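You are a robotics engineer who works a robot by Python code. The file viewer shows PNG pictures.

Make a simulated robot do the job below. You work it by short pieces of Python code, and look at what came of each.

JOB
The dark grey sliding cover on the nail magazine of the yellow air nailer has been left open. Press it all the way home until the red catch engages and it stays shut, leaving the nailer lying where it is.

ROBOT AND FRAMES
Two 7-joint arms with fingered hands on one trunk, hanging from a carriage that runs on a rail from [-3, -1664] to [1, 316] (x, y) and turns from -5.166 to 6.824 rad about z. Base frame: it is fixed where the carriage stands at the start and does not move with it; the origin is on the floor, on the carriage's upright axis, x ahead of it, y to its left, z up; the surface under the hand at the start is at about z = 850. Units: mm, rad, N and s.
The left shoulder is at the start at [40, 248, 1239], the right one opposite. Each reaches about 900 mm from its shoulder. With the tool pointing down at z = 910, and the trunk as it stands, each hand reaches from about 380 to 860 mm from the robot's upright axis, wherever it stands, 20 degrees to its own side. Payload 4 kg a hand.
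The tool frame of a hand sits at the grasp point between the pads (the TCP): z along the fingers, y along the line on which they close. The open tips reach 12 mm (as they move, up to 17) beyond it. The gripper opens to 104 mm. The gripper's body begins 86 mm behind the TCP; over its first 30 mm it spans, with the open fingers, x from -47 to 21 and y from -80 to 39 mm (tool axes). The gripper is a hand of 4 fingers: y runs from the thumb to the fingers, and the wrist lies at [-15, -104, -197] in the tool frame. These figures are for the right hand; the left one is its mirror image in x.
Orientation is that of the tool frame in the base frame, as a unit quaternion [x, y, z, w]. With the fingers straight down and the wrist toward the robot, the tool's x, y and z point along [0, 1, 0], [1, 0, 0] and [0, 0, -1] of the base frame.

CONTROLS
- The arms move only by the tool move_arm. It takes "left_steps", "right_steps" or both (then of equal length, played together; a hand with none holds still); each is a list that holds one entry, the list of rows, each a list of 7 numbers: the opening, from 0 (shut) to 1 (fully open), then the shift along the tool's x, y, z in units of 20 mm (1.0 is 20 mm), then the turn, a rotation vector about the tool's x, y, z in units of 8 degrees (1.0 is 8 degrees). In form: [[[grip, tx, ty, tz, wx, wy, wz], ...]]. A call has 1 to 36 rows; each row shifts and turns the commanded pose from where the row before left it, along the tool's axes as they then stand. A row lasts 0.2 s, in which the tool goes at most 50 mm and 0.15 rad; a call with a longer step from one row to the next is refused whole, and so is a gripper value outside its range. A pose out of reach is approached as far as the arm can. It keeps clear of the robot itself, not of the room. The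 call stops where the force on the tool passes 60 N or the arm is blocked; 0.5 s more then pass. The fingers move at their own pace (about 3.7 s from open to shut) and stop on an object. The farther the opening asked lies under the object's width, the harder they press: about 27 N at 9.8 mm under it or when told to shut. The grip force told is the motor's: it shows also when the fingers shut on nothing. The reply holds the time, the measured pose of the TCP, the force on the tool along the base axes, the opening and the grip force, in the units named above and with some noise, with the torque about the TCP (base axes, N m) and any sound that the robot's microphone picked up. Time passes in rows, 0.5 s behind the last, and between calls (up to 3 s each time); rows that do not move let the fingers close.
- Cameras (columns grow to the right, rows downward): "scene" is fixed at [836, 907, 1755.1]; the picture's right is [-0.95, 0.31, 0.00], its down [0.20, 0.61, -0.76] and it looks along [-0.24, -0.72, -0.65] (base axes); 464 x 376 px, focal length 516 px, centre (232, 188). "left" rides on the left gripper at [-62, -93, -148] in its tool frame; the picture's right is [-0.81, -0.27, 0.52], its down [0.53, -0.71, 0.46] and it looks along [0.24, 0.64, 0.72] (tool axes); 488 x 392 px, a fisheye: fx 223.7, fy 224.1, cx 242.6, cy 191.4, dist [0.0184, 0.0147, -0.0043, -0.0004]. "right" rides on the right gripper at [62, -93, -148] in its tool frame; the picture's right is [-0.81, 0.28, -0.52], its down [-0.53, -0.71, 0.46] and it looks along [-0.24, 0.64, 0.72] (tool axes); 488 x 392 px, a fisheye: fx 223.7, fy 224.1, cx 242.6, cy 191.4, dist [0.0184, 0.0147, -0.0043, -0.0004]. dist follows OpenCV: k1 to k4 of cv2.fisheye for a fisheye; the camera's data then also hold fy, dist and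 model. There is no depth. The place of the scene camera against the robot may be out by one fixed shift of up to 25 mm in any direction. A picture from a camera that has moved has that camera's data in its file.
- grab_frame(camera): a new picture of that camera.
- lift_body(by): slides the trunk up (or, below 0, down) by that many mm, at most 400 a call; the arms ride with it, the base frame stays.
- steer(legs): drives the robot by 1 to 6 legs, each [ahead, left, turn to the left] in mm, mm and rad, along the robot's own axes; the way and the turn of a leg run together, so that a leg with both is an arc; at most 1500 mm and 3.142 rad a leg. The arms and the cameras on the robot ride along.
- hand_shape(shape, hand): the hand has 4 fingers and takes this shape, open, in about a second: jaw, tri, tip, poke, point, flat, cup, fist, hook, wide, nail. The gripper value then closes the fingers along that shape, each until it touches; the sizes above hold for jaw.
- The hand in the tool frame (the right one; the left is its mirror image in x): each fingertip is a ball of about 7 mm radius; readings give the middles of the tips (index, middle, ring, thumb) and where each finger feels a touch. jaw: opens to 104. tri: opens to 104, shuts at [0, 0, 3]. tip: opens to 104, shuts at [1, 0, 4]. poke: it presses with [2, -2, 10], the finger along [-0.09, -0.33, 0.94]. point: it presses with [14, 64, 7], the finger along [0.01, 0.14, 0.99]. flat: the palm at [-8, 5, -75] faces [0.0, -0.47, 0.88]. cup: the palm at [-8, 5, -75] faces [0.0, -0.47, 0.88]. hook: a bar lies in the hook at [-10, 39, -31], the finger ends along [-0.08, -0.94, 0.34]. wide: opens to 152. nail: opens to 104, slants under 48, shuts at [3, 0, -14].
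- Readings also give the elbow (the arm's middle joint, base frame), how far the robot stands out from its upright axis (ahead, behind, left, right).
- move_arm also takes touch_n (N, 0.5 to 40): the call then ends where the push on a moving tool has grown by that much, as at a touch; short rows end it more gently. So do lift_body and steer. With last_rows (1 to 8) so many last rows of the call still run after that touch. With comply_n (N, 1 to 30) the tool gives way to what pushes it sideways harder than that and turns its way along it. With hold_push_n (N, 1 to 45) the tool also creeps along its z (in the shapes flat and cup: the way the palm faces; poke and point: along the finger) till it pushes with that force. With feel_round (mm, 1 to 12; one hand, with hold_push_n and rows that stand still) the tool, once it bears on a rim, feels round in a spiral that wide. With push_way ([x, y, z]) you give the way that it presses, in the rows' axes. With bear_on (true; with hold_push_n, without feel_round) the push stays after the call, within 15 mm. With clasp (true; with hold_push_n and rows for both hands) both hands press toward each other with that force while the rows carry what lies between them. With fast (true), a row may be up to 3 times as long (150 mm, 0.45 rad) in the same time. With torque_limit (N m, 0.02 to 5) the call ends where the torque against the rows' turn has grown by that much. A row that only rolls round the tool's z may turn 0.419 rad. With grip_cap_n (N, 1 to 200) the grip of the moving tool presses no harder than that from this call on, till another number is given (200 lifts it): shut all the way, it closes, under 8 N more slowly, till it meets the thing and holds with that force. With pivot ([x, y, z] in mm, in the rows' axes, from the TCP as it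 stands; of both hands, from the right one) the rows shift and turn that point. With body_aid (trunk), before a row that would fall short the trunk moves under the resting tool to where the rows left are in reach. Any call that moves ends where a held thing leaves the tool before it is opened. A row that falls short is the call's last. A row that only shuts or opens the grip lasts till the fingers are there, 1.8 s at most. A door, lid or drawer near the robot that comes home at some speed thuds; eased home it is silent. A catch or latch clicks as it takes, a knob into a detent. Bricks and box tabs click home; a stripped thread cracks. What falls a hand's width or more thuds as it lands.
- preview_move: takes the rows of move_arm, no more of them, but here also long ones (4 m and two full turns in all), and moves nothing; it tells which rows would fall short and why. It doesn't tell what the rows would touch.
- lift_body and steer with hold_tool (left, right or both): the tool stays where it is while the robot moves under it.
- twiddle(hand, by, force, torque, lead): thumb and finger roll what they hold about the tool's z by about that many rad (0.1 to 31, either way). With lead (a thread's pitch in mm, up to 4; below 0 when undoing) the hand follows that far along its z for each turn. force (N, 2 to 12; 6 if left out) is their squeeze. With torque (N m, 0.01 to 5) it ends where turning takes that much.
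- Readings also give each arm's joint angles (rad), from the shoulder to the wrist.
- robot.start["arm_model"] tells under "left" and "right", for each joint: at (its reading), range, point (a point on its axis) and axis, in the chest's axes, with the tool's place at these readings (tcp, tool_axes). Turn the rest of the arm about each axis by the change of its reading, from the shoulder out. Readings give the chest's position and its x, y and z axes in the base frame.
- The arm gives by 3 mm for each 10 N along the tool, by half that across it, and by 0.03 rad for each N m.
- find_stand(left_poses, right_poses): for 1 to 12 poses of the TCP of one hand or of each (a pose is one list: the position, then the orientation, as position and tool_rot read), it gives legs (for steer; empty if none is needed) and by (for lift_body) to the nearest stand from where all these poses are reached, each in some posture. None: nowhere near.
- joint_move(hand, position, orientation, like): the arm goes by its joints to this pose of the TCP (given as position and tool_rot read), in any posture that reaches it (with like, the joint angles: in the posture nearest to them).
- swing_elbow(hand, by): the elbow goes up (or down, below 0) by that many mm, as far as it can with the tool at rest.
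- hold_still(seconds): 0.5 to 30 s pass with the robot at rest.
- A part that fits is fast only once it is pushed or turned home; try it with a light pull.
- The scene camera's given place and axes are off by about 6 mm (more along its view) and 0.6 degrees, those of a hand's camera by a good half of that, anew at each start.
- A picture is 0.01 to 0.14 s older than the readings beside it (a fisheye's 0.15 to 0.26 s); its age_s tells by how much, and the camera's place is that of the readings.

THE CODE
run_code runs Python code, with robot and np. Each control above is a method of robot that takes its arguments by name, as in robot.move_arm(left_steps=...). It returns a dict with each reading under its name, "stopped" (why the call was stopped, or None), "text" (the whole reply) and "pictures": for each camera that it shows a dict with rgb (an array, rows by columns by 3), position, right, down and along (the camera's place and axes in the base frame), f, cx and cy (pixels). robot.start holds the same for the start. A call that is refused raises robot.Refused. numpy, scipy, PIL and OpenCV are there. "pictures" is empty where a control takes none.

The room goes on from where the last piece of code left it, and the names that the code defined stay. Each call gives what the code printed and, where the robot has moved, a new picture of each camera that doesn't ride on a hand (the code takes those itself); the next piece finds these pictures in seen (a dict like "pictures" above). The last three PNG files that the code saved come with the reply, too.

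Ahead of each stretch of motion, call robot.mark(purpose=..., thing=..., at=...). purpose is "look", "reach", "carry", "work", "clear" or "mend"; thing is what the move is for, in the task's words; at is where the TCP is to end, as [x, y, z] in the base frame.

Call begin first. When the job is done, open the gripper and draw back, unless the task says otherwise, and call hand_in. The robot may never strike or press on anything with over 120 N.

Request:
begin()

```text
The code runs in /workdir/runs/start0.
clock: 0.0
left_position: [503.1, 390.9, 1131.6]
left_tool_rot: [0.707, 0.708, -0.001, 0.0]
left_ft_force: [-0.3, -0.3, 0.3]
left_wrist_torque: [-0.01, -0.02, 0.03]
left_finger_gap: 103.5
left_gripper_force: 0.1
left_shape: jaw
left_fingertips: [[-6.0, 58.6, 2.7], [11.7, 59.0, 3.4], [27.5, 60.2, -0.3], [-0.9, -58.7, 1.5]]
left_joint angles: [0.6, 1.295, -0.229, 2.061, 1.197, -1.468, 0.534]
left_elbow: [119.2, 560.1, 1176.0]
right_position: [646.0, -108.4, 1167.5]
right_tool_rot: [0.707, 0.707, 0.001, 0.0]
right_ft_force: [-0.1, 0.8, -1.0]
right_wrist_torque: [-0.06, -0.03, 0.02]
right_finger_gap: 103.6
right_gripper_force: 0.2
right_shape: jaw
right_fingertips: [[5.9, 58.3, 2.6], [-11.0, 59.0, 3.9], [-27.6, 58.2, -0.3], [-0.5, -59.4, 1.7]]
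right_joint angles: [1.548, 0.517, -1.201, 1.524, -2.138, 1.543, -2.236]
right_elbow: [334.0, -383.8, 1243.5]
trunk travel left (down, up): [-361.0, 402.0]
robot x, y, heading: [-0.9, -2.7, 0.001]
stands out: [722.0, 94.0, 636.0, 463.0]
chest position: [0.5, 0.5, 1239.0]
chest axes: [[1.0, 0.0, 0.0], [0.0, 1.0, 0.0], [0.0, 0.0, 1.0]]
at 0 s; pictures: scene
```

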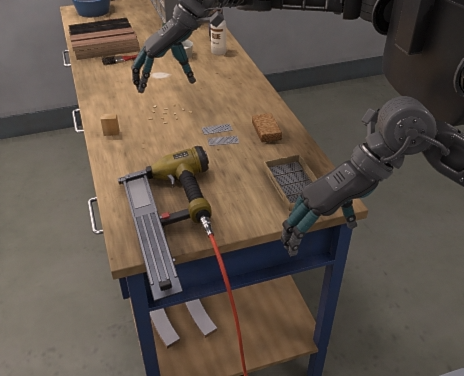

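```python
from PIL import Image
import cv2, json
print(robot.start.keys())
print(robot.start["arm_model"])
def save(p,name,scale=2,box=None):
    im=Image.fromarray(p['rgb'])
    if box: im=im.crop(box)
    im=im.resize((int(im.width*scale),int(im.height*scale)),Image.BICUBIC)
    im.save(name)
P={}
for c in ['scene','left','right']:
    r=robot.grab_frame(camera=c)
    P[c]=r['pictures'][c]
    print({k:v for k,v in P[c].items() if k!='rgb'})
save(P['scene'],'s.png',5,(90,120,270,320))
save(P['left'],'l.png',2)
save(P['right'],'r.png',2)
```

```text
dict_keys(['stopped', 'text', 'clock', 'left_position', 'left_tool_rot', 'left_ft_force', 'left_wrist_torque', 'left_finger_gap', 'left_gripper_force', 'left_shape', 'left_fingertips', 'left_joint angles', 'left_elbow', 'right_position', 'right_tool_rot', 'right_ft_force', 'right_wrist_torque', 'right_finger_gap', 'right_gripper_force', 'right_shape', 'right_fingertips', 'right_joint angles', 'right_elbow', 'trunk travel left (down, up)', 'robot x, y, heading', 'stands out', 'chest position', 'chest axes', 'pictures', 'arm_model'])
{'left': {'at': [0.5997, 1.29486, -0.22811, 2.06071, 1.19642, -1.4673, 0.53494], 'range': [[-1.15192, 2.96706], [-0.40143, 2.56563], [-2.56563, 2.56563], [0.03491, 2.51327], [-2.86234, 2.86234], [-2.00713, 2.00713], [-3.00197, 3.00197]], 'point': [[40.0, 176.5, 0.0], [40.0, 248.3, 0.0], [55.0, 341.9, -21.9], [118.4, 558.6, -61.6], [219.8, 526.8, -13.7], [398.1, 405.6, 89.7], [431.2, 405.6, 45.8]], 'axis': [[0.0, -1.0, 0.0], [0.8255, 0.0, 0.5644], [-0.1538, -0.9622, 0.2249], [0.3424, -0.2653, -0.9013], [-0.7456, 0.5071, -0.4325], [-0.407, -0.8603, -0.307], [-0.6019, -0.0002, 0.7986]], 'slides': [False, False, False, False, False, False, False], 'tcp': [502.5, 390.6, -107.5], 'tool_axes': [[-0.0001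, 1.0, 0.0002], [1.0, 0.0001, 0.0001], [0.0001, 0.0002, -1.0]]}, 'right': {'at': [1.54863, 0.51697, -1.20131, 1.52332, -2.13855, 1.54322, -2.23646], 'range': [[-1.15192, 2.96706], [-0.40143, 2.56563], [-2.56563, 2.56563], [0.03491, 2.51327], [-2.86234, 2.86234], [-2.00713, 2.00713], [-3.00197, 3.00197]], 'point': [[40.0, -176.5, 0.0], [40.0, -248.3, 0.0], [124.6, -296.4, -1.9], [336.4, -383.7, 4.5], [419.8, -311.6, 42.8], [541.5, -123.7, 126.3], [574.6, -123.6, 82.4]], 'axis': [[0.0, -1.0, 0.0], [-0.0222, 0.0, -0.9998], [0.8691, -0.4942, -0.0193], [-0.1577, -0.314, 0.9362], [0.5095, 0.7863, 0.3495], [-0.6284, 0.6175, -0.4731], [0.6017, 0.0003, -0.7988]], 'slides': [False, False, False, False, False, False, False], 'tcp': [645.9, -108.6, -71.0], 'tool_axes': [[-0.0003, 1.0, 0.0002], [1.0, 0.0003, -0.0002], [-0.0002, 0.0002, -1.0]]}}
{'position': array([ 836. ,  907. , 1755.1]), 'right': array([-0.9494,  0.3141,  0.    ]), 'down': array([ 0.2031,  0.614 , -0.7627]), 'along': array([-0.2395, -0.7241, -0.6467]), 'f': 516.5, 'cx': 232.0, 'cy': 188.0, 'age_s': 0.07}
{'position': array([ 409.8,  327.2, 1278.8]), 'right': array([-0.275 , -0.8105, -0.5172]), 'down': array([-0.7131,  0.5327, -0.4556]), 'along': array([ 0.6449,  0.2435, -0.7245]), 'f': 223.7, 'cx': 242.6, 'cy': 191.4, 'fy': 224.1, 'dist': array([ 0.0184,  0.0147, -0.0043, -0.0004]), 'model': 'fisheye', 'age_s': 0.205}
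{'position': array([ 553.1,  -45. , 1316.3]), 'right': array([ 0.275 , -0.8099,  0.5181]), 'down': array([-0.7136, -0.533 , -0.4545]), 'along': array([ 0.6443, -0.2447, -0.7245]), 'f': 223.7, 'cx': 242.6, 'cy': 191.4, 'fy': 224.1, 'dist': array([ 0.0184,  0.0147, -0.0043, -0.0004]), 'model': 'fisheye', 'age_s': 0.198}
at 0 s; pictures: s.png, l.png, r.png
```

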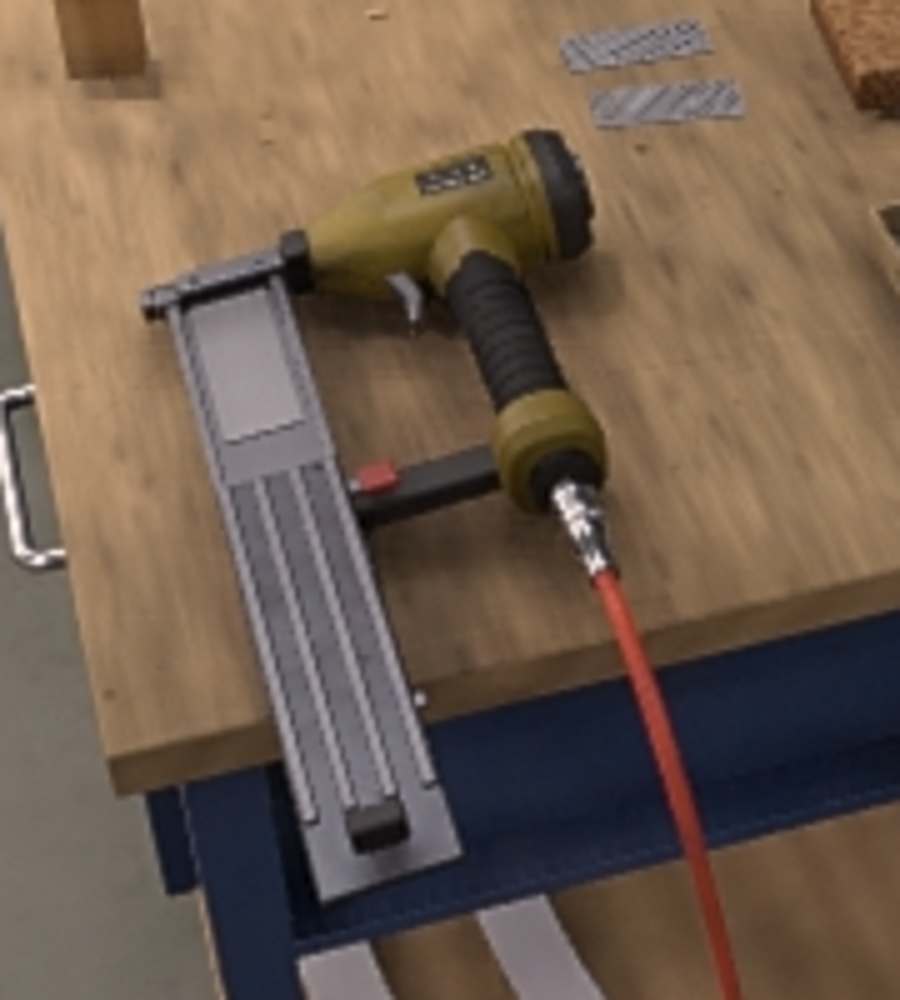

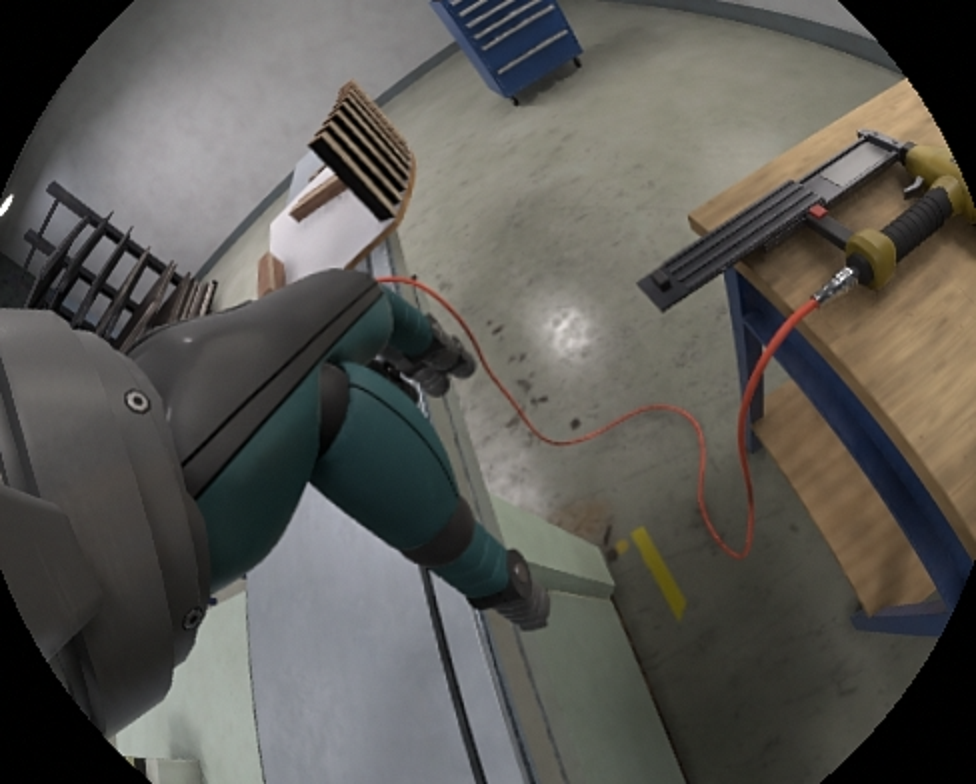

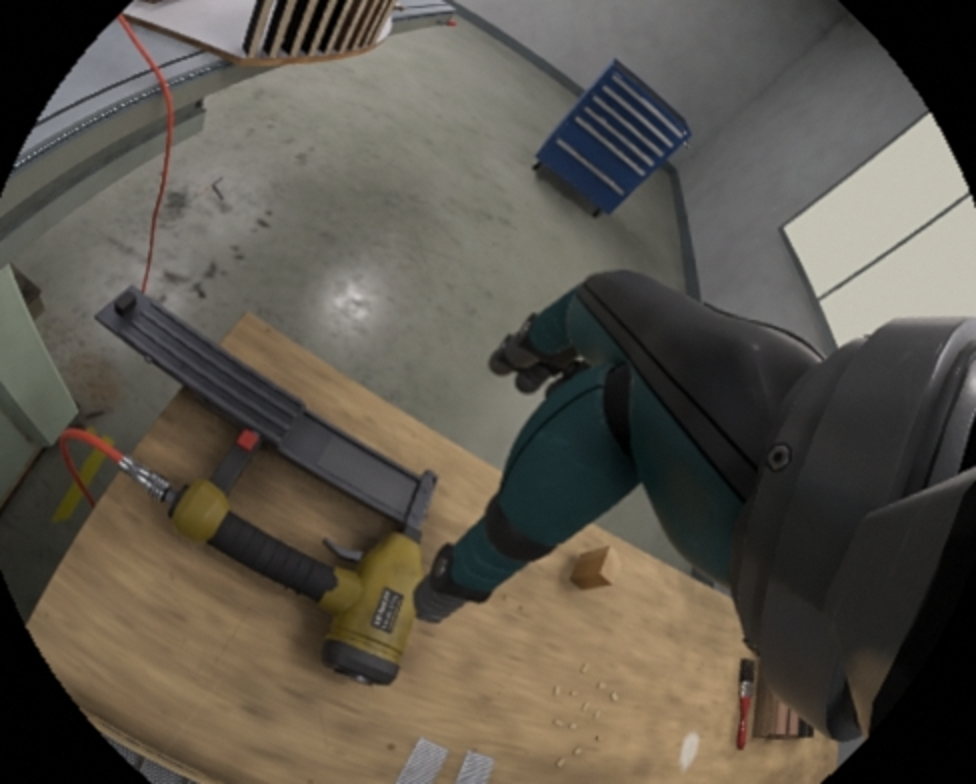

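```python
def avg(cam,n=6):
    ps=[robot.grab_frame(camera=cam)['pictures'][cam] for _ in range(n)]
    p=dict(ps[-1]); p['rgb']=np.mean([q['rgb'].astype(float) for q in ps],0).round().astype(np.uint8)
    for k in ['position','right','down','along']:
        p[k]=np.mean([q[k] for q in ps],0)
    return p
from PIL import ImageDraw
def zoom(p,name,box,scale,grid=10,pts=None,gamma=1.0):
    a=(255*(p['rgb']/255.)**gamma).astype(np.uint8)
    im=Image.fromarray(a).crop(box)
    im=im.resize((im.width*scale,im.height*scale),Image.LANCZOS)
    d=ImageDraw.Draw(im)
    if grid:
        for x in range((box[0]//grid+1)*grid,box[2],grid):
            X=(x-box[0]+.5)*scale; d.line([X,0,X,8],fill='yellow'); d.text((X+2,8),str(x),fill='yellow')
            for y in range((box[1]//grid+1)*grid,box[3],grid):
                Y=(y-box[1]+.5)*scale; d.ellipse([X-1,Y-1,X+1,Y+1],fill='cyan')
        for y in range((box[1]//grid+1)*grid,box[3],grid):
            Y=(y-box[1]+.5)*scale; d.line([0,Y,8,Y],fill='yellow'); d.text((10,Y-5),str(y),fill='yellow')
    if pts is not None:
        for q in pts:
            u,v=proj(p,q); X=(u-box[0]+.5)*scale;Y=(v-box[1]+.5)*scale
            d.ellipse([X-3,Y-3,X+3,Y+3],outline='magenta')
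    im.save(name)
def ray(p,u,v):
    x=(u-p['cx'])/p['f']; y=(v-p['cy'])/p.get('fy',p['f'])
    if p.get('model')=='fisheye':
        rd=np.hypot(x,y); th=rd; k=p['dist']
        for _ in range(20):
            th=rd/(1+k[0]*th**2+k[1]*th**4+k[2]*th**6+k[3]*th**8)
        s=np.sin(th)/max(rd,1e-9); d=np.array([x*s,y*s,np.cos(th)])
    else: d=np.array([x,y,1.]); d/=np.linalg.norm(d)
    w=d[0]*p['right']+d[1]*p['down']+d[2]*p['along']
    return np.array(p['position']),w/np.linalg.norm(w)
def proj(p,X):
    d=np.array(X)-p['position']; c=np.array([d@p['right'],d@p['down'],d@p['along']])
    if p.get('model')=='fisheye':
        r=np.hypot(c[0],c[1]); th=np.arctan2(r,c[2]); k=p['dist']
        rd=th*(1+k[0]*th**2+k[1]*th**4+k[2]*th**6+k[3]*th**8)
        return p['cx']+p['f']*rd*c[0]/r, p['cy']+p['fy']*rd*c[1]/r
    return p['cx']+p['f']*c[0]/c[2], p['cy']+p['f']*c[1]/c[2]
def onz(p,u,v,z):
    o,d=ray(p,u,v); return o+d*(z-o[2])/d[2]
def tri(*obs):
    A=np.zeros((3,3));b=np.zeros(3);R=[]
    for p,u,v in obs:
        o,d=ray(p,u,v); M=np.eye(3)-np.outer(d,d);A+=M;b+=M@o;R.append((o,M))
    X=np.linalg.solve(A,b)
    return X.round(1),[round(float(np.linalg.norm(M@(X-o))),1) for o,M in R]
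for c in P: P[c]=avg(c)
zoom(P['scene'],'s.png',(100,135,230,305),7,gamma=.8)
zoom(P['left'],'l.png',(310,50,488,170),7,gamma=.7)
zoom(P['right'],'r.png',(35,130,235,355),6,gamma=.7)
```

```text
at 0 s; pictures: s.png, l.png, r.png
```

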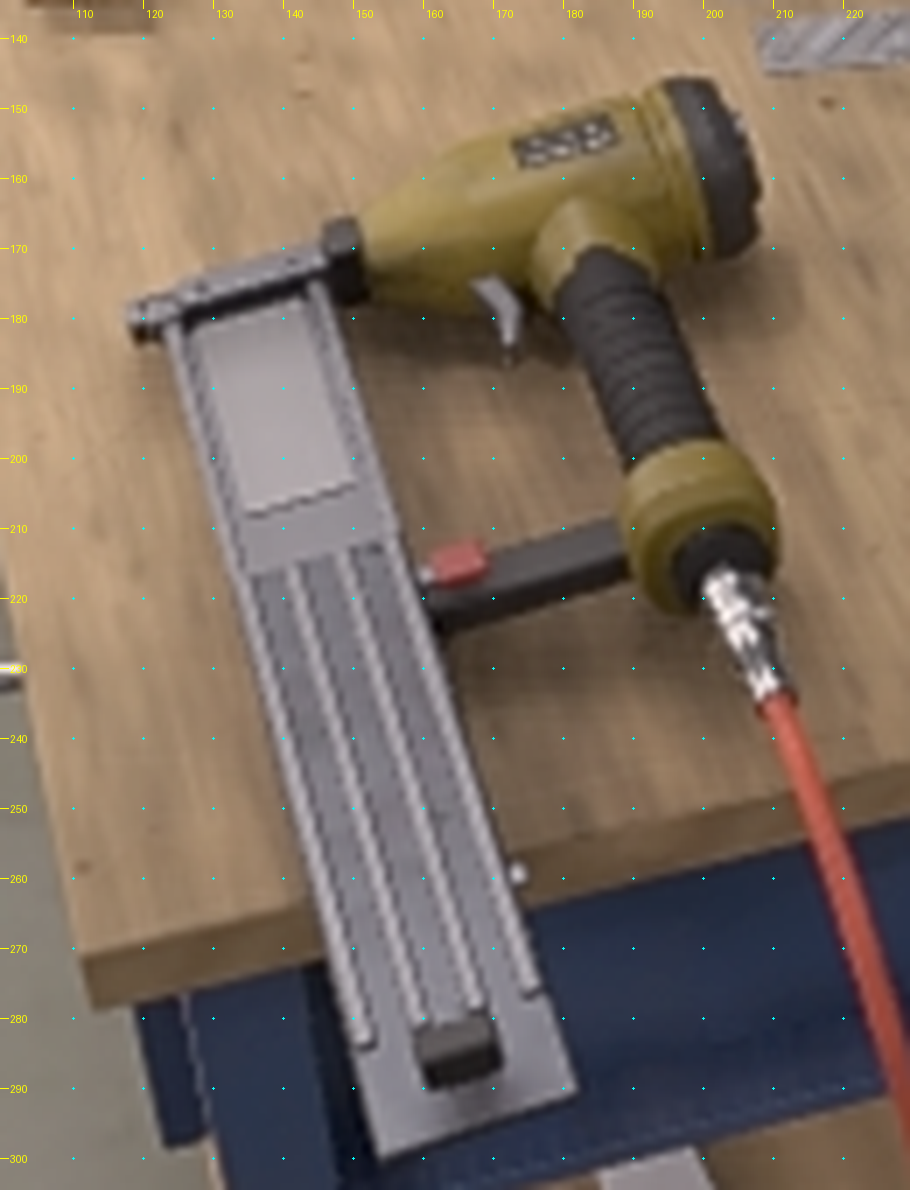

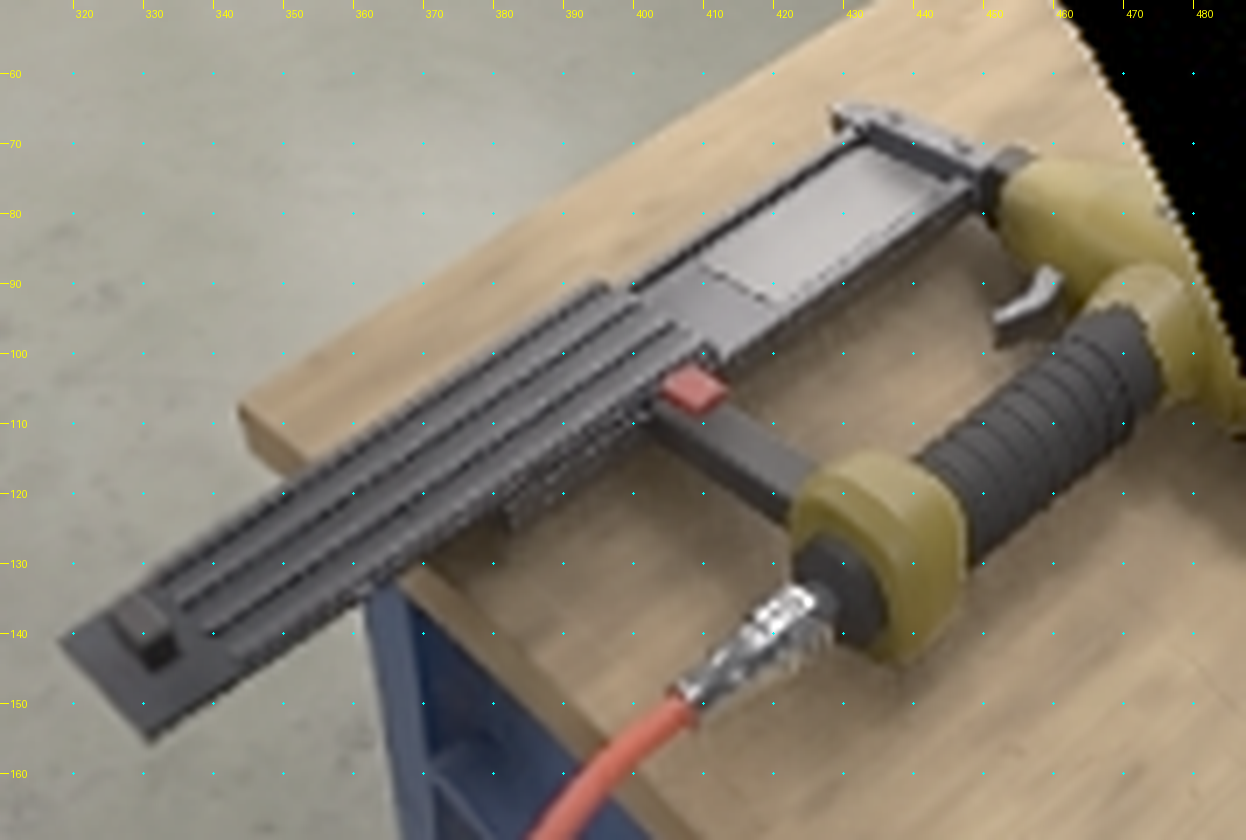

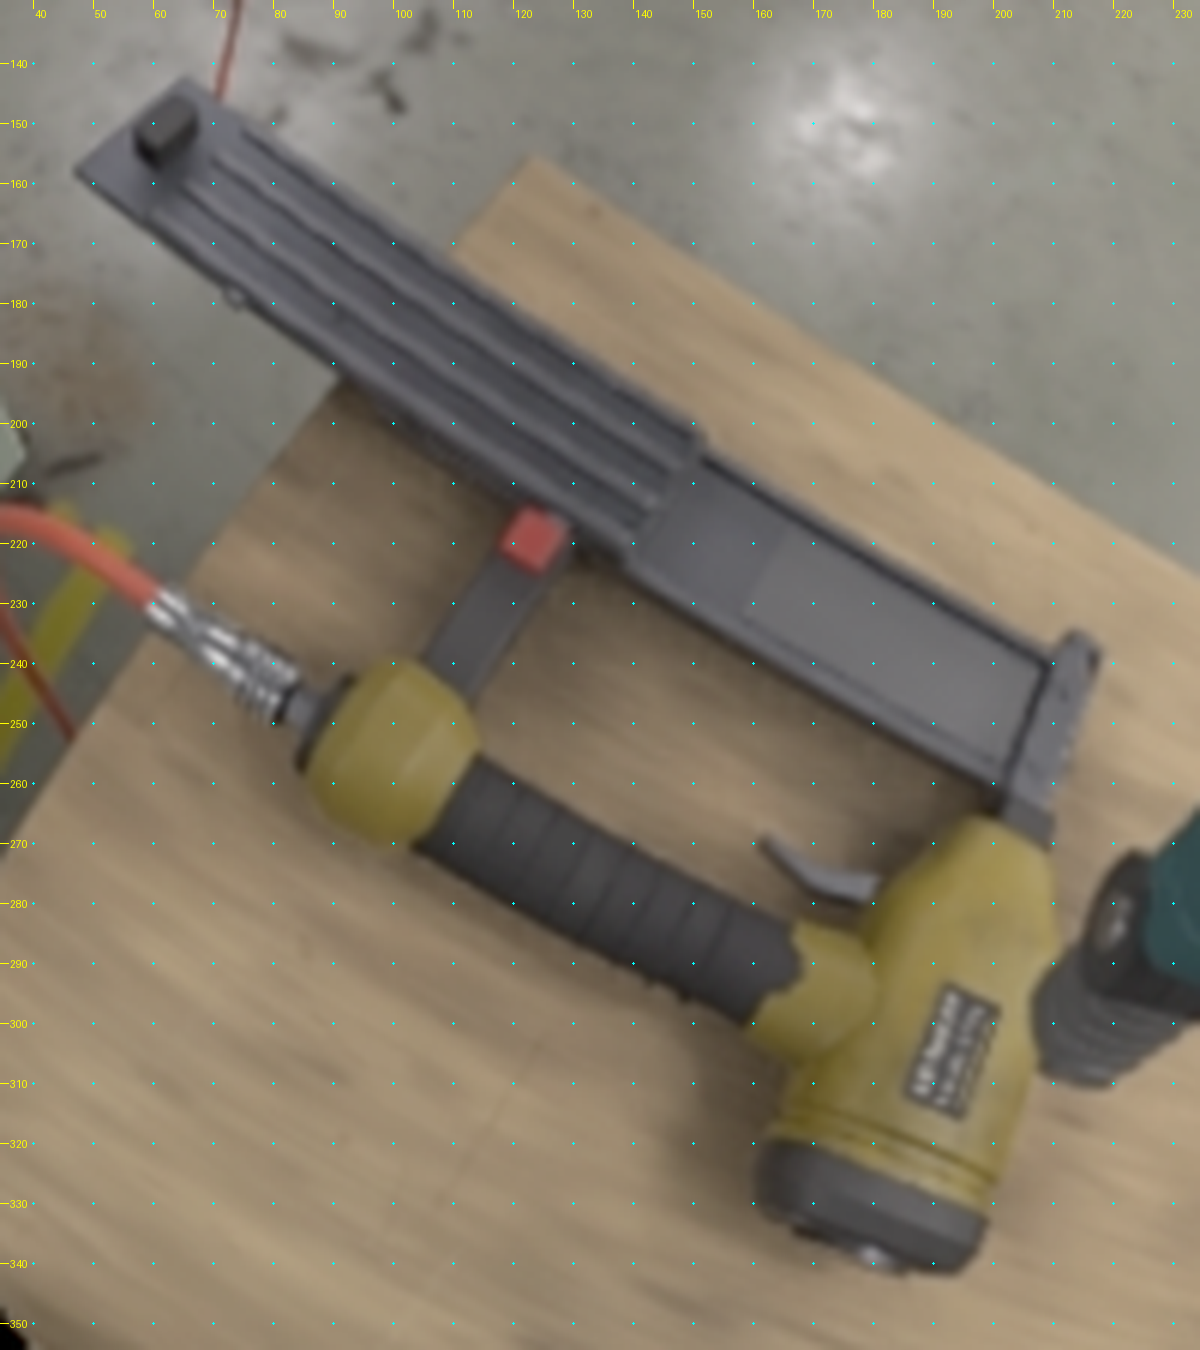

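```python
S=lambda X,Y:(P['scene'],100+X/7-.5,135+Y/7-.5)
L=lambda X,Y:(P['left'],310+X/7-.5,50+Y/7-.5)
R_=lambda X,Y:(P['right'],35+X/6-.5,130+Y/6-.5)
F={'far':[S(380,1160),L(60,640),R_(186,76)],
'near':[S(578,1090),L(150,743),R_(74,170)],
'red':[S(458,560),L(694,384),R_(532,538)],
'knob':[S(457,1037),L(143,617),R_(165,122)],
'bench':[S(80,957),L(238,405),R_(534,153)],
'nose':[S(135,310),L(842,108),R_(1085,640)],
'hose':[S(775,700),L(685,700),R_(155,600)],
'trig':[S(510,358),L(997,325),R_(765,840)],
'cfar':[S(240,575),L(600,284),R_(703,432)],
'cnear':[S(398,540),L(716,348),R_(625,555)],
'mfar':[S(172,325),L(855,132),R_(1050,660)],
'mnear':[S(318,285),L(968,186),R_(1003,785)],
'label':[S(566,142),R_(952,1052)],
'pin':[S(518,873),R_(235,296)],
'butt':[S(698,525),L(878,556),R_(392,752)],
'cap':[S(715,165),R_(872,1205)],
'neck':[S(345,255),L(1003,185),R_(1025,822)],
}
for k,v in F.items():
    print(k,tri(*v), tri(*v[1:]) if len(v)==3 else '')
```

```text
far (array([774.7, 233.8, 882.1]), [11.8, 10.3, 1.9]) (array([776.6, 240.3, 871.3]), [1.6, 1.6])
near (array([713.9, 233.4, 889. ]), [12.4, 12.1, 0.4]) (array([716.3, 240.9, 875.5]), [2.5, 2.5])
red (array([700. ,  13. , 903.2]), [12.9, 10.7, 3.0]) (array([700.3,  16.3, 892.2]), [2.1, 2.1])
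knob (array([745.2, 212.4, 902.3]), [11.6, 10.1, 1.8]) (array([746.6, 218.4, 892. ]), [1.6, 1.6])
bench (array([847.9, 110.8, 860.2]), [13.7, 11.7, 2.8]) (array([850.6, 115.7, 848.5]), [3.3, 3.3])
nose (array([ 783.2, -173.9,  884.7]), [16.0, 11.7, 5.1]) (array([ 785.1, -173.1,  871.6]), [2.6, 2.6])
hose (array([615. , 102.8, 897.3]), [11.3, 10.7, 1.1]) (array([614.7, 107.2, 885.6]), [2.1, 2.1])
trig (array([656.6, -98.7, 893. ]), [12.5, 9.8, 3.8]) (array([655.7, -96.9, 883.2]), [2.6, 2.6])
cfar (array([771.1, -13.8, 890.2]), [15.0, 12.5, 3.2]) (array([773.8, -10.9, 876.3]), [2.8, 2.8])
cnear (array([715.9, -14.6, 892.4]), [13.2, 10.9, 3.3]) (array([716.3, -11.7, 881.4]), [2.7, 2.7])
mfar (array([ 770.6, -165.4,  882. ]), [15.4, 10.6, 5.5]) (array([ 770.8, -163.5,  871.3]), [2.3, 2.3])
mnear (array([ 715.1, -165.4,  887.4]), [15.1, 11.4, 4.7]) (array([ 715.9, -164.8,  874.8]), [2.7, 2.7])
label (array([ 618. , -162.9,  947.5]), [6.1, 6.1]) 
pin (array([713.4, 144.2, 902.5]), [5.2, 5.2]) 
butt (array([617.2,  15.4, 896.6]), [13.0, 12.8, 2.3]) (array([617.7,  18.2, 881.5]), [3.4, 3.4])
cap (array([ 565.9, -161.8,  926.9]), [1.6, 1.6]) 
neck (array([ 704.2, -175.5,  890.6]), [14.8, 12.5, 3.5]) (array([ 707.7, -177.7,  873.8]), [2.7, 2.7])
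at 0 s; pictures: none, as the robot has not moved
```

```python
from scipy.optimize import least_squares
from scipy.spatial.transform import Rotation as Rot
names=list(F); X0=np.array([tri(*F[k])[0] for k in names])
cams=['scene','left','right']
def adj(p,d):
    q=dict(p); q['position']=p['position']+d[:3]; Rr=Rot.from_rotvec(d[3:])
    for k in ['right','down','along']: q[k]=Rr.apply(p[k])
    return q
def res(x):
    D=x[:18].reshape(3,6); X=x[18:].reshape(-1,3)
    Q={id(P[c]):adj(P[c],D[i]) for i,c in enumerate(cams)}
    r=[]
    for k,Xk in zip(names,X):
        w=0.3 if k in('cap','butt','neck') else 1.5
        for p,u,v in F[k]:
            a,b=proj(Q[id(p)],Xk); r+= [(a-u)*w,(b-v)*w]
    r+=list(D[0,:3]/15)+list(D[0,3:]/.007)+list(D[1:,:3].ravel()/2.5)+list(D[1:,3:].ravel()/.005)
    r.append((X[names.index('bench')][2]-850)/3)
    return np.array(r)
s=least_squares(res,np.r_[np.zeros(18),X0.ravel()])
D=s.x[:18].reshape(3,6); print(D.round(4), s.cost)
XX=dict(zip(names,s.x[18:].reshape(-1,3)))
for k in names: print(k,XX[k].round(1))
Q={c:adj(P[c],D[i]) for i,c in enumerate(cams)}
# ortho view
def ortho(p,z,xr=(500,900),yr=(-300,300),s=2,gamma=.7):
    xs=np.arange(xr[1],xr[0],-1/s); ys=np.arange(yr[1],yr[0],-1/s)
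    Xg,Yg=np.meshgrid(xs,ys,indexing='ij')
    d=np.stack([Xg,Yg,np.full_like(Xg,z)],-1)-p['position']
    c0,c1,c2=d@p['right'],d@p['down'],d@p['along']
    if p.get('model')=='fisheye':
        r=np.hypot(c0,c1); th=np.arctan2(r,c2); k=p['dist']
        rd=th*(1+k[0]*th**2+k[1]*th**4+k[2]*th**6+k[3]*th**8)
        u=p['cx']+p['f']*rd*c0/r; v=p['cy']+p['fy']*rd*c1/r
    else: u=p['cx']+p['f']*c0/c2; v=p['cy']+p['f']*c1/c2
    a=(255*(p['rgb']/255.)**gamma).astype(np.uint8)
    im=Image.fromarray(cv2.remap(a,u.astype('f4'),v.astype('f4'),cv2.INTER_CUBIC)); dr=ImageDraw.Draw(im)
    for x in range(xr[0],xr[1]+1,20):
        dr.text((2,(xr[1]-x)*s-5),str(x),fill='yellow')
        for y in range(yr[0],yr[1]+1,20):
            X,Y=(yr[1]-y)*s,(xr[1]-x)*s; dr.ellipse([X-1,Y-1,X+1,Y+1],fill='cyan')
    for y in range(yr[0],yr[1]+1,20): dr.text(((yr[1]-y)*s-8,2),str(y),fill='yellow')
    return im
ortho(Q['right'],882).save('o1.png'); ortho(Q['scene'],882).save('o2.png'); save(P['scene'],'s.png',2.5)
```

```text
[[-1.41550e+00  1.16539e+01 -1.01756e+01  5.60000e-03  3.80000e-03
   4.00000e-04]
 [ 1.00490e+00  1.53700e-01 -2.15900e-01 -6.00000e-04 -3.70000e-03
   1.00000e-03]
 [-9.65600e-01 -4.77400e-01  2.76800e-01 -4.00000e-04  2.00000e-03
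  -1.00000e-04]] 5.922720347679222
far [776.4 240.3 872.2]
near [715.2 239.9 878.8]
red [700.7  16.4 892.6]
knob [746.7 218.6 892.5]
bench [849.9 115.6 850.3]
nose [ 784.  -172.1  875.1]
hose [614.9 107.3 886.1]
trig [656.7 -97.  882. ]
cfar [772.4 -10.7 880.1]
cnear [716.7 -11.6 881.8]
mfar [ 771.4 -163.6  872.1]
mnear [ 715.7 -164.2  877. ]
label [ 615.2 -170.1  917.8]
pin [713.3 153.5 883.7]
butt [617.3  18.4 884.7]
cap [ 561.4 -171.   894.2]
neck [ 704.8 -174.9  880. ]
at 0 s; pictures: o1.png, o2.png, s.png
```

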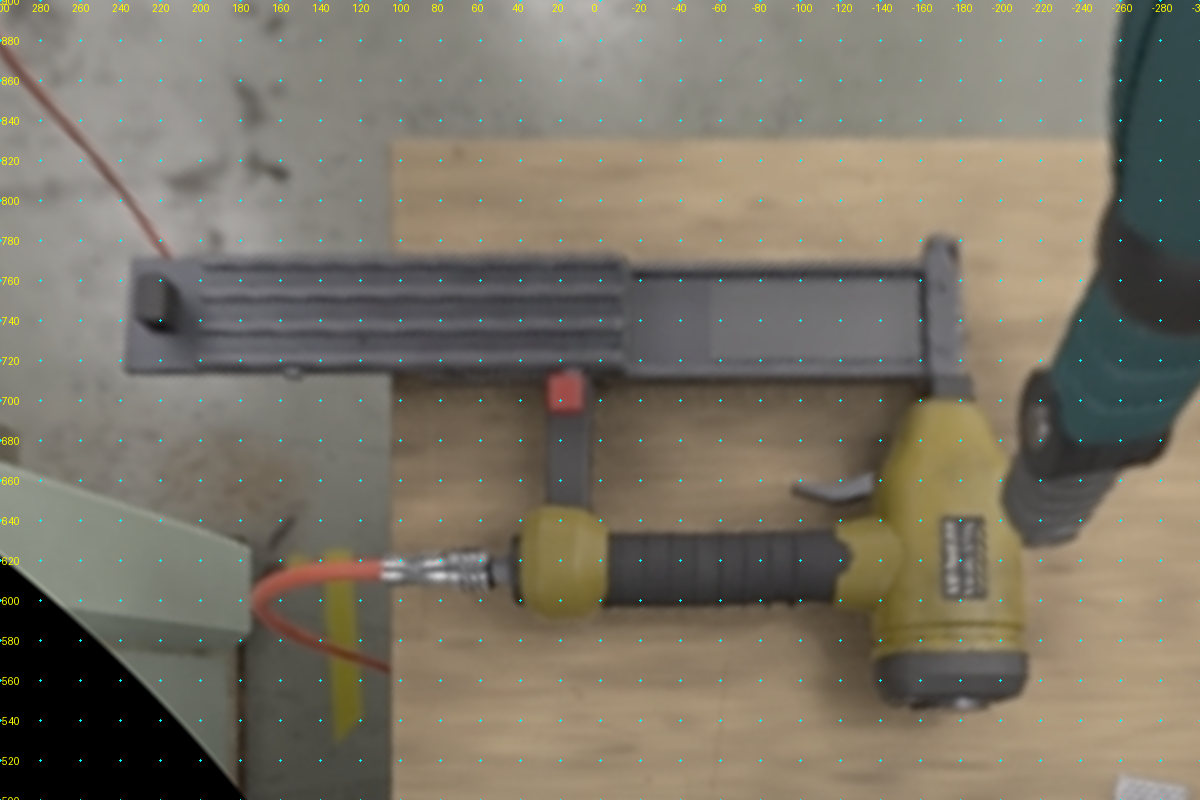

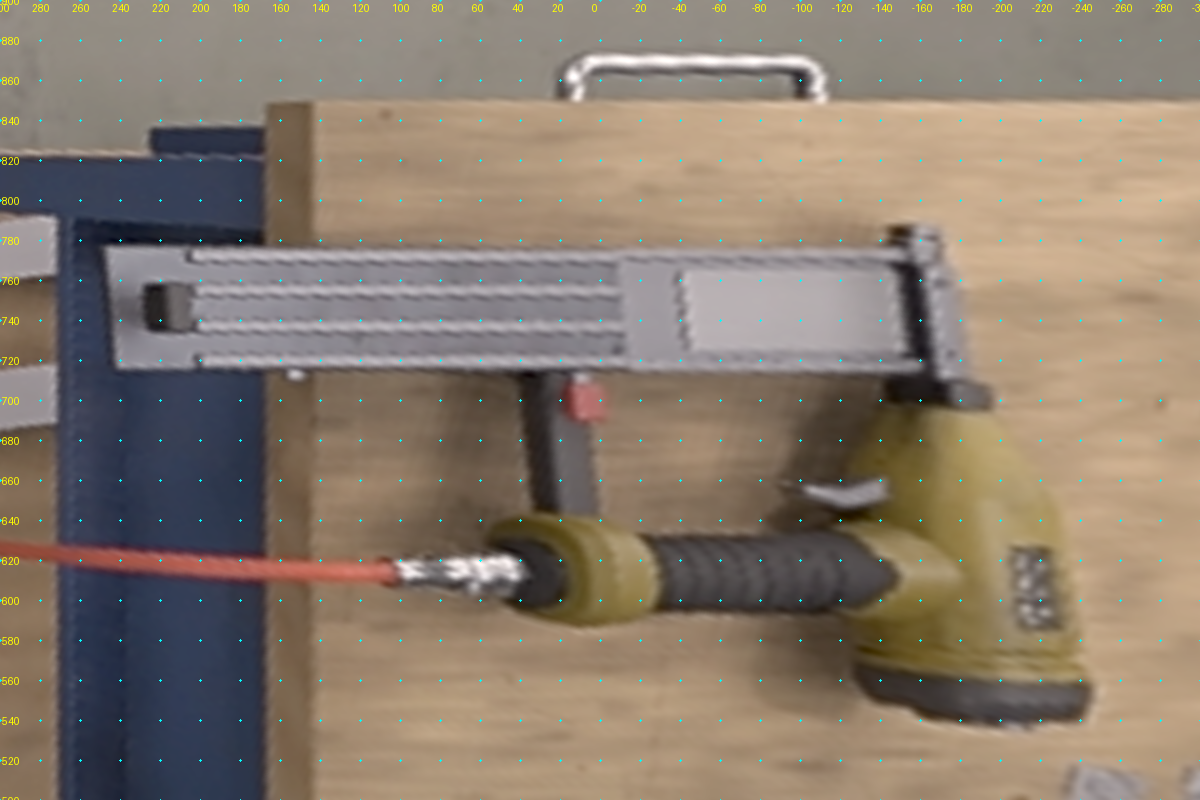

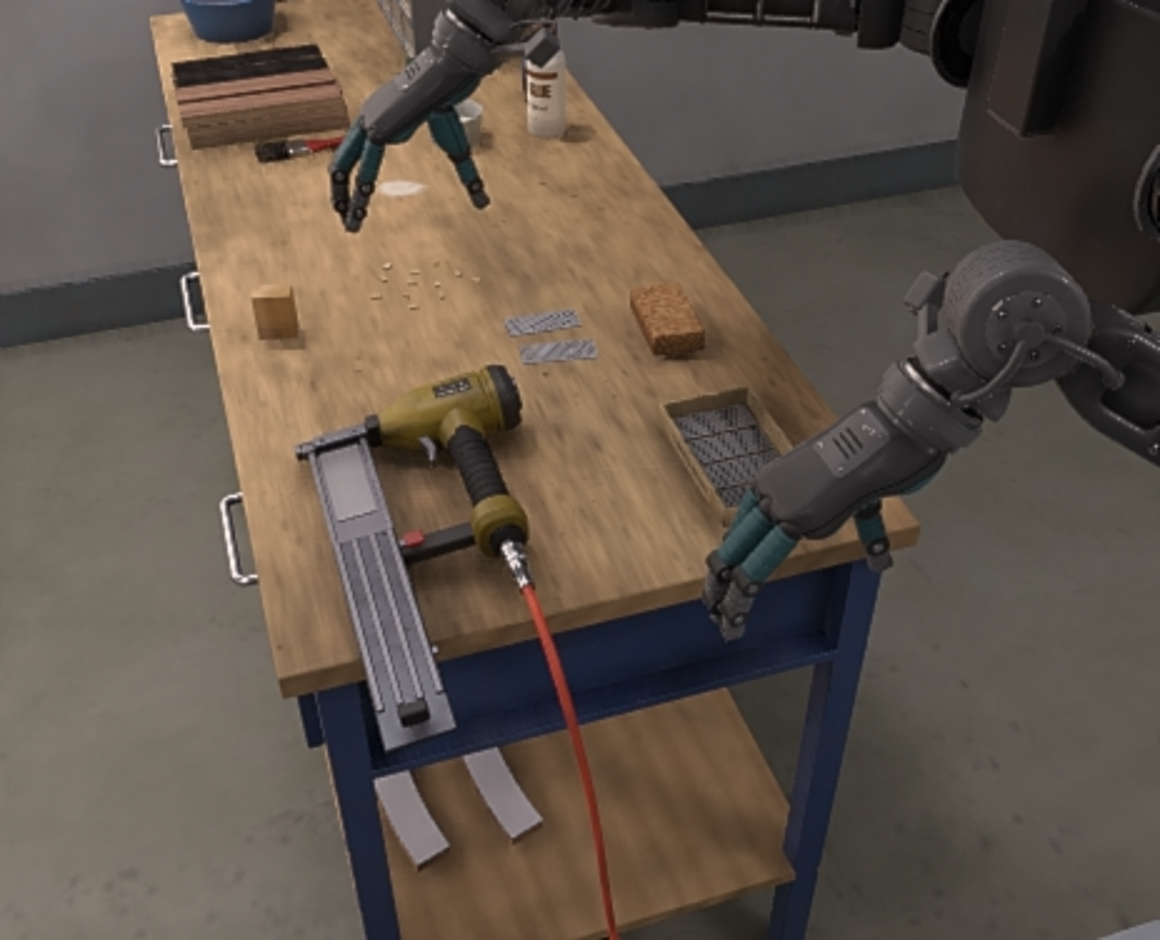

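```python
from scipy.spatial.transform import Slerp
last=robot.start
def pose(h,r=None):
    r=r or last
    return np.array(r[h+'_position'],float),Rot.from_quat(r[h+'_tool_rot'])
def ori(sy,roll,pitch):
    a,b=np.radians([roll,pitch])
    z0=np.array([np.sin(a),0,-np.cos(a)]); Y=np.array([0,sy,0.])
    y=Y*np.cos(b)-z0*np.sin(b); z=z0*np.cos(b)+Y*np.sin(b)
    return Rot.from_matrix(np.c_[np.cross(y,z),y,z])
def rows_from(p0,R0,seq):
    out=[]
    for g,p,R in seq:
        out.append([float(g)]+list(map(float,R0.inv().apply(p-p0)/20))+list(map(float,(R0.inv()*R).as_rotvec()/np.radians(8))))
        p0,R0=p,R
    return out
def ease(t): return 0.5*t+0.5*(3*t*t-2*t**3)
def path(p0,R0,p1,R1,n,g0,g1=None,ctrl=None):
    g1=g0 if g1 is None else g1
    sl=Slerp([0,1],Rot.concatenate([R0,R1])); c=(p0+p1)/2 if ctrl is None else np.array(ctrl,float)
    seq=[]
    for i in range(1,n+1):
        s=min(1,ease(i/n)); seq.append((g0+(g1-g0)*s,(1-s)**2*p0+2*s*(1-s)*c+s*s*p1,sl(s)))
    return seq
RL=ori(-1,30,13); RR=ori(1,30,27)
thR=np.array([0,-59.5,2.])
pL0,RL0=pose('left'); pR0,RR0=pose('right')
knobT=np.array([746,219,889.]); 
hovL=knobT+np.array([-10,5,60]); 
hovR=np.array([742,-208,925.])-RR.apply(thR)
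brR=np.array([746,-187,868.])-RR.apply(thR)
print(hovL,hovR,brR)
sL=path(pL0,RL0,hovL,RL,18,1,.4,ctrl=[690,260,1080]); sR=path(pR0,RR0,hovR,RR,18,1,ctrl=[700,-160,1080])
tL=sL+[(.4,knobT,RL)]+[(.15,knobT+[0,-40*i,0],RL) for i in range(1,5)]
tR=sR+[(1,brR,RR)]*5
r=robot.preview_move(left_steps=[rows_from(pL0,RL0,tL)],right_steps=[rows_from(pR0,RR0,tR)])
print(r['text'])
print(robot.find_stand(left_poses=[list(p)+list(R.as_quat()) for g,p,R in tL[-6:]],right_poses=[list(p)+list(R.as_quat()) for g,p,R in tR[-6:]])['text'])
```

```text
[736. 224. 949.] [ 727.60277611 -155.89309281  949.93672327] [ 731.60277611 -134.89309281  892.93672327]
right hand would fall short: row 9, 10, 11, 12, 13, 14, 15, 16, 17, 18, 19, 20, 21, 22, 23 (row 9: joint 7 at its end (1 is at the shoulder); short by 14.0 mm and 0.105 rad; the last pose is in reach with the trunk moved by -50.0 mm; with body_aid the robot looks for a place from which the rows are in reach)
left fingertips at the last pose, as now bent (base frame): [[735.0, 1.0, 894.0], [750.0, 0.0, 902.0], [763.0, 0.0, 914.0], [753.0, 115.0, 875.0]]
right fingertips at the last pose, as now bent (base frame): [[714.0, -83.0, 911.0], [729.0, -81.0, 919.0], [742.0, -83.0, 931.0], [746.0, -187.0, 869.0]]
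legs: None
by: None
at 0 s; pictures: scene
```

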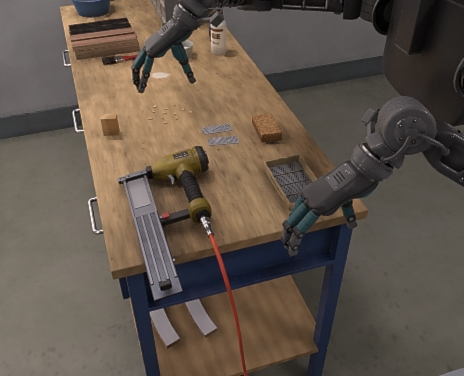

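```python
AM=robot.start['arm_model']
def fk(h,q,chest=np.array([0.5,0.5,1239.])):
    m=AM[h]; Rr=Rot.identity(); t=np.zeros(3); pts=[]
    for i in range(7):
        p=np.array(m['point'][i]); a=np.array(m['axis'][i]); a=a/np.linalg.norm(a)
        pts.append(Rr.apply(p)+t+chest)
        Ri=Rot.from_rotvec(a*(q[i]-m['at'][i])); ti=p-Ri.apply(p)
        t=Rr.apply(ti)+t; Rr=Rr*Ri
    return Rr.apply(m['tcp'])+t+chest, Rr*Rot.from_matrix(np.array(m['tool_axes']).T), np.array(pts)
def ik(h,p,R,q0,chest=np.array([0.5,0.5,1239.]),w=3):
    rg=np.array(AM[h]['range'])
    def f(q):
        a,b,_=fk(h,q,chest); return np.r_[a-p,300*(b*R.inv()).as_rotvec(),w*(q-q0)]
    s=least_squares(f,np.clip(q0,rg[:,0]+.03,rg[:,1]-.03),bounds=(rg[:,0]+.02,rg[:,1]-.02),max_nfev=40)
    return s.x,np.linalg.norm(s.fun[:6])
def follow(h,seq,q0,**k):
    q=np.array(q0);e=0
    for g,p,R in seq:
        q,ee=ik(h,p,R,q,**k); e=max(e,ee)
    return q,e
qR=robot.start['right_joint angles']; qL=robot.start['left_joint angles']
for i in (19,23):
    q,e=follow('left',tL[:i],qL); print('L',q.round(2),round(e,1),fk('left',q)[2][[3,5]].round())
def ori2(yaw,out,side):
    return Rot.from_euler('x',side,degrees=True)*Rot.from_euler('y',-out,degrees=True)*Rot.from_euler('z',yaw,degrees=True)*Rot.from_quat([.70711,.70711,0,0])
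for yaw,out,side in [(0,0,0),(0,0,20),(20,0,0),(40,0,0),(60,10,0),(-30,0,0),(-45,10,0),(-60,15,0),(-75,20,0),(-90,25,0),(-90,25,15),(-90,15,15)]:
    Rr=ori2(yaw,out,side); tip=np.array([-3,59,3.]) if yaw<0 else np.array([0,0,3.])
    p=np.array([742,-188,868.])-Rr.apply(tip)
    q,e=follow('right',path(pR0,RR0,p,Rr,8,1),qR)
    print(yaw,out,side,q.round(2),round(e,1),fk('right',q)[2][[3,5]].round().tolist())
```

```text
L [ 1.08  0.29 -0.53  0.42  1.59 -1.22 -2.14] 0.1 [[ 331.  327. 1113.]
 [ 675.  365. 1043.]]
L [ 1.03  0.11 -0.63  0.58  1.49 -1.02 -1.9 ] 0.1 [[ 331.  267. 1092.]
 [ 675.  205. 1043.]]
0 0 0 [ 1.18  0.44 -1.35  1.   -2.31  0.9  -2.42] 0.0 [[327.0, -358.0, 1129.0], [638.0, -203.0, 1068.0]]
0 0 20 [ 1.08  0.51 -1.17  0.97 -1.98  0.72 -2.63] 0.0 [[307.0, -381.0, 1108.0], [638.0, -271.0, 1051.0]]
20 0 0 [ 1.2   0.46 -1.37  0.93 -1.95  0.76 -2.98] 0.1 [[327.0, -365.0, 1135.0], [649.0, -238.0, 1068.0]]
40 0 0 [ 1.57  0.51 -2.11  1.15 -1.57  0.39 -2.98] 59.3 [[337.0, -383.0, 1223.0], [615.0, -233.0, 1065.0]]
60 10 0 [ 1.6   0.31 -2.55  0.77 -2.84 -0.56 -1.72] 68.6 [[355.0, -330.0, 1222.0], [659.0, -295.0, 1046.0]]
-30 0 0 [ 1.18  0.39 -1.42  1.19 -2.55  1.31 -1.69] 0.0 [[330.0, -344.0, 1125.0], [594.0, -117.0, 1068.0]]
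-45 10 0 [ 1.15  0.31 -1.43  1.14 -2.73  1.4  -1.34] 0.0 [[332.0, -318.0, 1112.0], [585.0, -81.0, 1044.0]]
-60 15 0 [ 1.15  0.18 -1.41  0.97 -2.77  1.47 -1.11] 0.0 [[338.0, -277.0, 1110.0], [601.0, -53.0, 1038.0]]
-75 20 0 [ 1.16  0.04 -1.38  0.74 -2.78  1.49 -0.91] 0.0 [[341.0, -232.0, 1115.0], [623.0, -33.0, 1038.0]]
-90 25 0 [ 1.2  -0.13 -1.32  0.41 -2.76  1.44 -0.74] 0.1 [[340.0, -176.0, 1132.0], [646.0, -25.0, 1045.0]]
-90 25 15 [ 1.17  0.11 -1.21  0.77 -2.62  1.45 -0.71] 0.0 [[345.0, -254.0, 1122.0], [646.0, -76.0, 1081.0]]
-90 15 15 [ 1.28 -0.07 -1.22  0.38 -2.47  1.41 -0.96] 0.1 [[352.0, -197.0, 1156.0], [678.0, -80.0, 1094.0]]
at 0 s; pictures: none, as the robot has not moved
```

```python
RL=ori(-1,32,13); RR=ori(-1,22,-18)
midR=np.array([-11,59,3.9])
hovL=np.array([736,224,935.])
hovR=np.array([738,-208,912.])-RR.apply(midR)
brR=np.array([742,-187,866.])-RR.apply(midR)
print(hovR,brR,(brR+RR.apply(robot.start['right_fingertips'])).round())
sL=path(pL0,RL0,hovL,RL,18,1,.42,ctrl=[670,270,1070]); sR=path(pR0,RR0,hovR,RR,18,1,ctrl=[700,-150,1070])
tL=sL+[(.4,knobT,RL)]+[(.15,knobT+[0,-40*i,0],RL) for i in range(1,5)]
tR=sR+[(1,brR,RR)]*5
r=robot.preview_move(left_steps=[rows_from(pL0,RL0,tL)],right_steps=[rows_from(pR0,RR0,tR)])
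print(r['text'])
if 'fall short' not in r['text']:
    robot.mark(purpose='reach',thing='knob of the sliding cover (left hand) and nose of the air nailer (right hand)',at=list(map(float,hovL)))
    last=robot.move_arm(left_steps=[rows_from(pL0,RL0,sL)],right_steps=[rows_from(pR0,RR0,sR)])
    print(last['text'])
    P1={c:avg(c,4) for c in cams}
    save(P1['left'],'l.png',2.5); save(P1['right'],'r.png',2.5)
```

```text
[ 739.97973303 -153.09283182  936.4641276 ] [ 743.97973303 -132.09283182  890.4641276 ] [[ 757. -187.  874.]
 [ 742. -187.  866.]
 [ 725. -188.  864.]
 [ 737.  -75.  906.]]
every row is in reach
left fingertips at the last pose, as now bent (base frame): [[735.0, 2.0, 894.0], [749.0, 0.0, 902.0], [762.0, 0.0, 915.0], [753.0, 116.0, 876.0]]
right fingertips at the last pose, as now bent (base frame): [[757.0, -187.0, 874.0], [742.0, -188.0, 866.0], [724.0, -189.0, 864.0], [737.0, -76.0, 906.0]]
clock: 4.1
left_position: [735.6, 224.3, 935.8]
left_tool_rot: [0.955, -0.033, 0.275, 0.108]
left_ft_force: [-0.3, 0.7, 0.6]
left_wrist_torque: [0.03, 0.0, 0.0]
left_finger_gap: 42.6
left_gripper_force: 0.1
left_shape: jaw
left_fingertips: [[-6.2, 29.3, 5.5], [11.2, 28.9, 3.8], [26.6, 29.7, -0.3], [-0.4, -30.1, 2.4]]
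left_joint angles: [0.981, 0.419, -0.55, 0.775, 1.604, -1.22, -1.95]
left_elbow: [307.7, 366.8, 1093.1]
right_position: [738.9, -153.1, 936.7]
right_tool_rot: [0.97, 0.029, 0.187, -0.154]
right_ft_force: [-0.7, 0.4, 0.6]
right_wrist_torque: [0.03, -0.01, -0.01]
right_finger_gap: 103.6
right_gripper_force: 0.0
right_shape: jaw
right_fingertips: [[5.9, 58.3, 2.6], [-11.0, 59.0, 3.9], [-27.6, 58.2, -0.3], [-0.5, -59.4, 1.7]]
right_joint angles: [1.218, 0.258, -1.196, 0.972, -2.499, 1.508, -0.853]
right_elbow: [345.3, -301.8, 1138.6]
left joints allow a turn about the tool's z of: [0.524, -2.618]
right joints allow a turn about the tool's z of: [0.524, -3.142]
trunk travel left (down, up): [-361.0, 402.0]
robot x, y, heading: [-0.9, -2.7, 0.001]
stands out: [766.0, 94.0, 442.0, 385.0]
chest position: [0.6, 0.4, 1239.4]
chest axes: [[1.0, 0.0, 0.0001], [0.0, 1.0, -0.0001], [-0.0001, 0.0001, 1.0]]
at 4 s; pictures: scene, l.png, r.png
```

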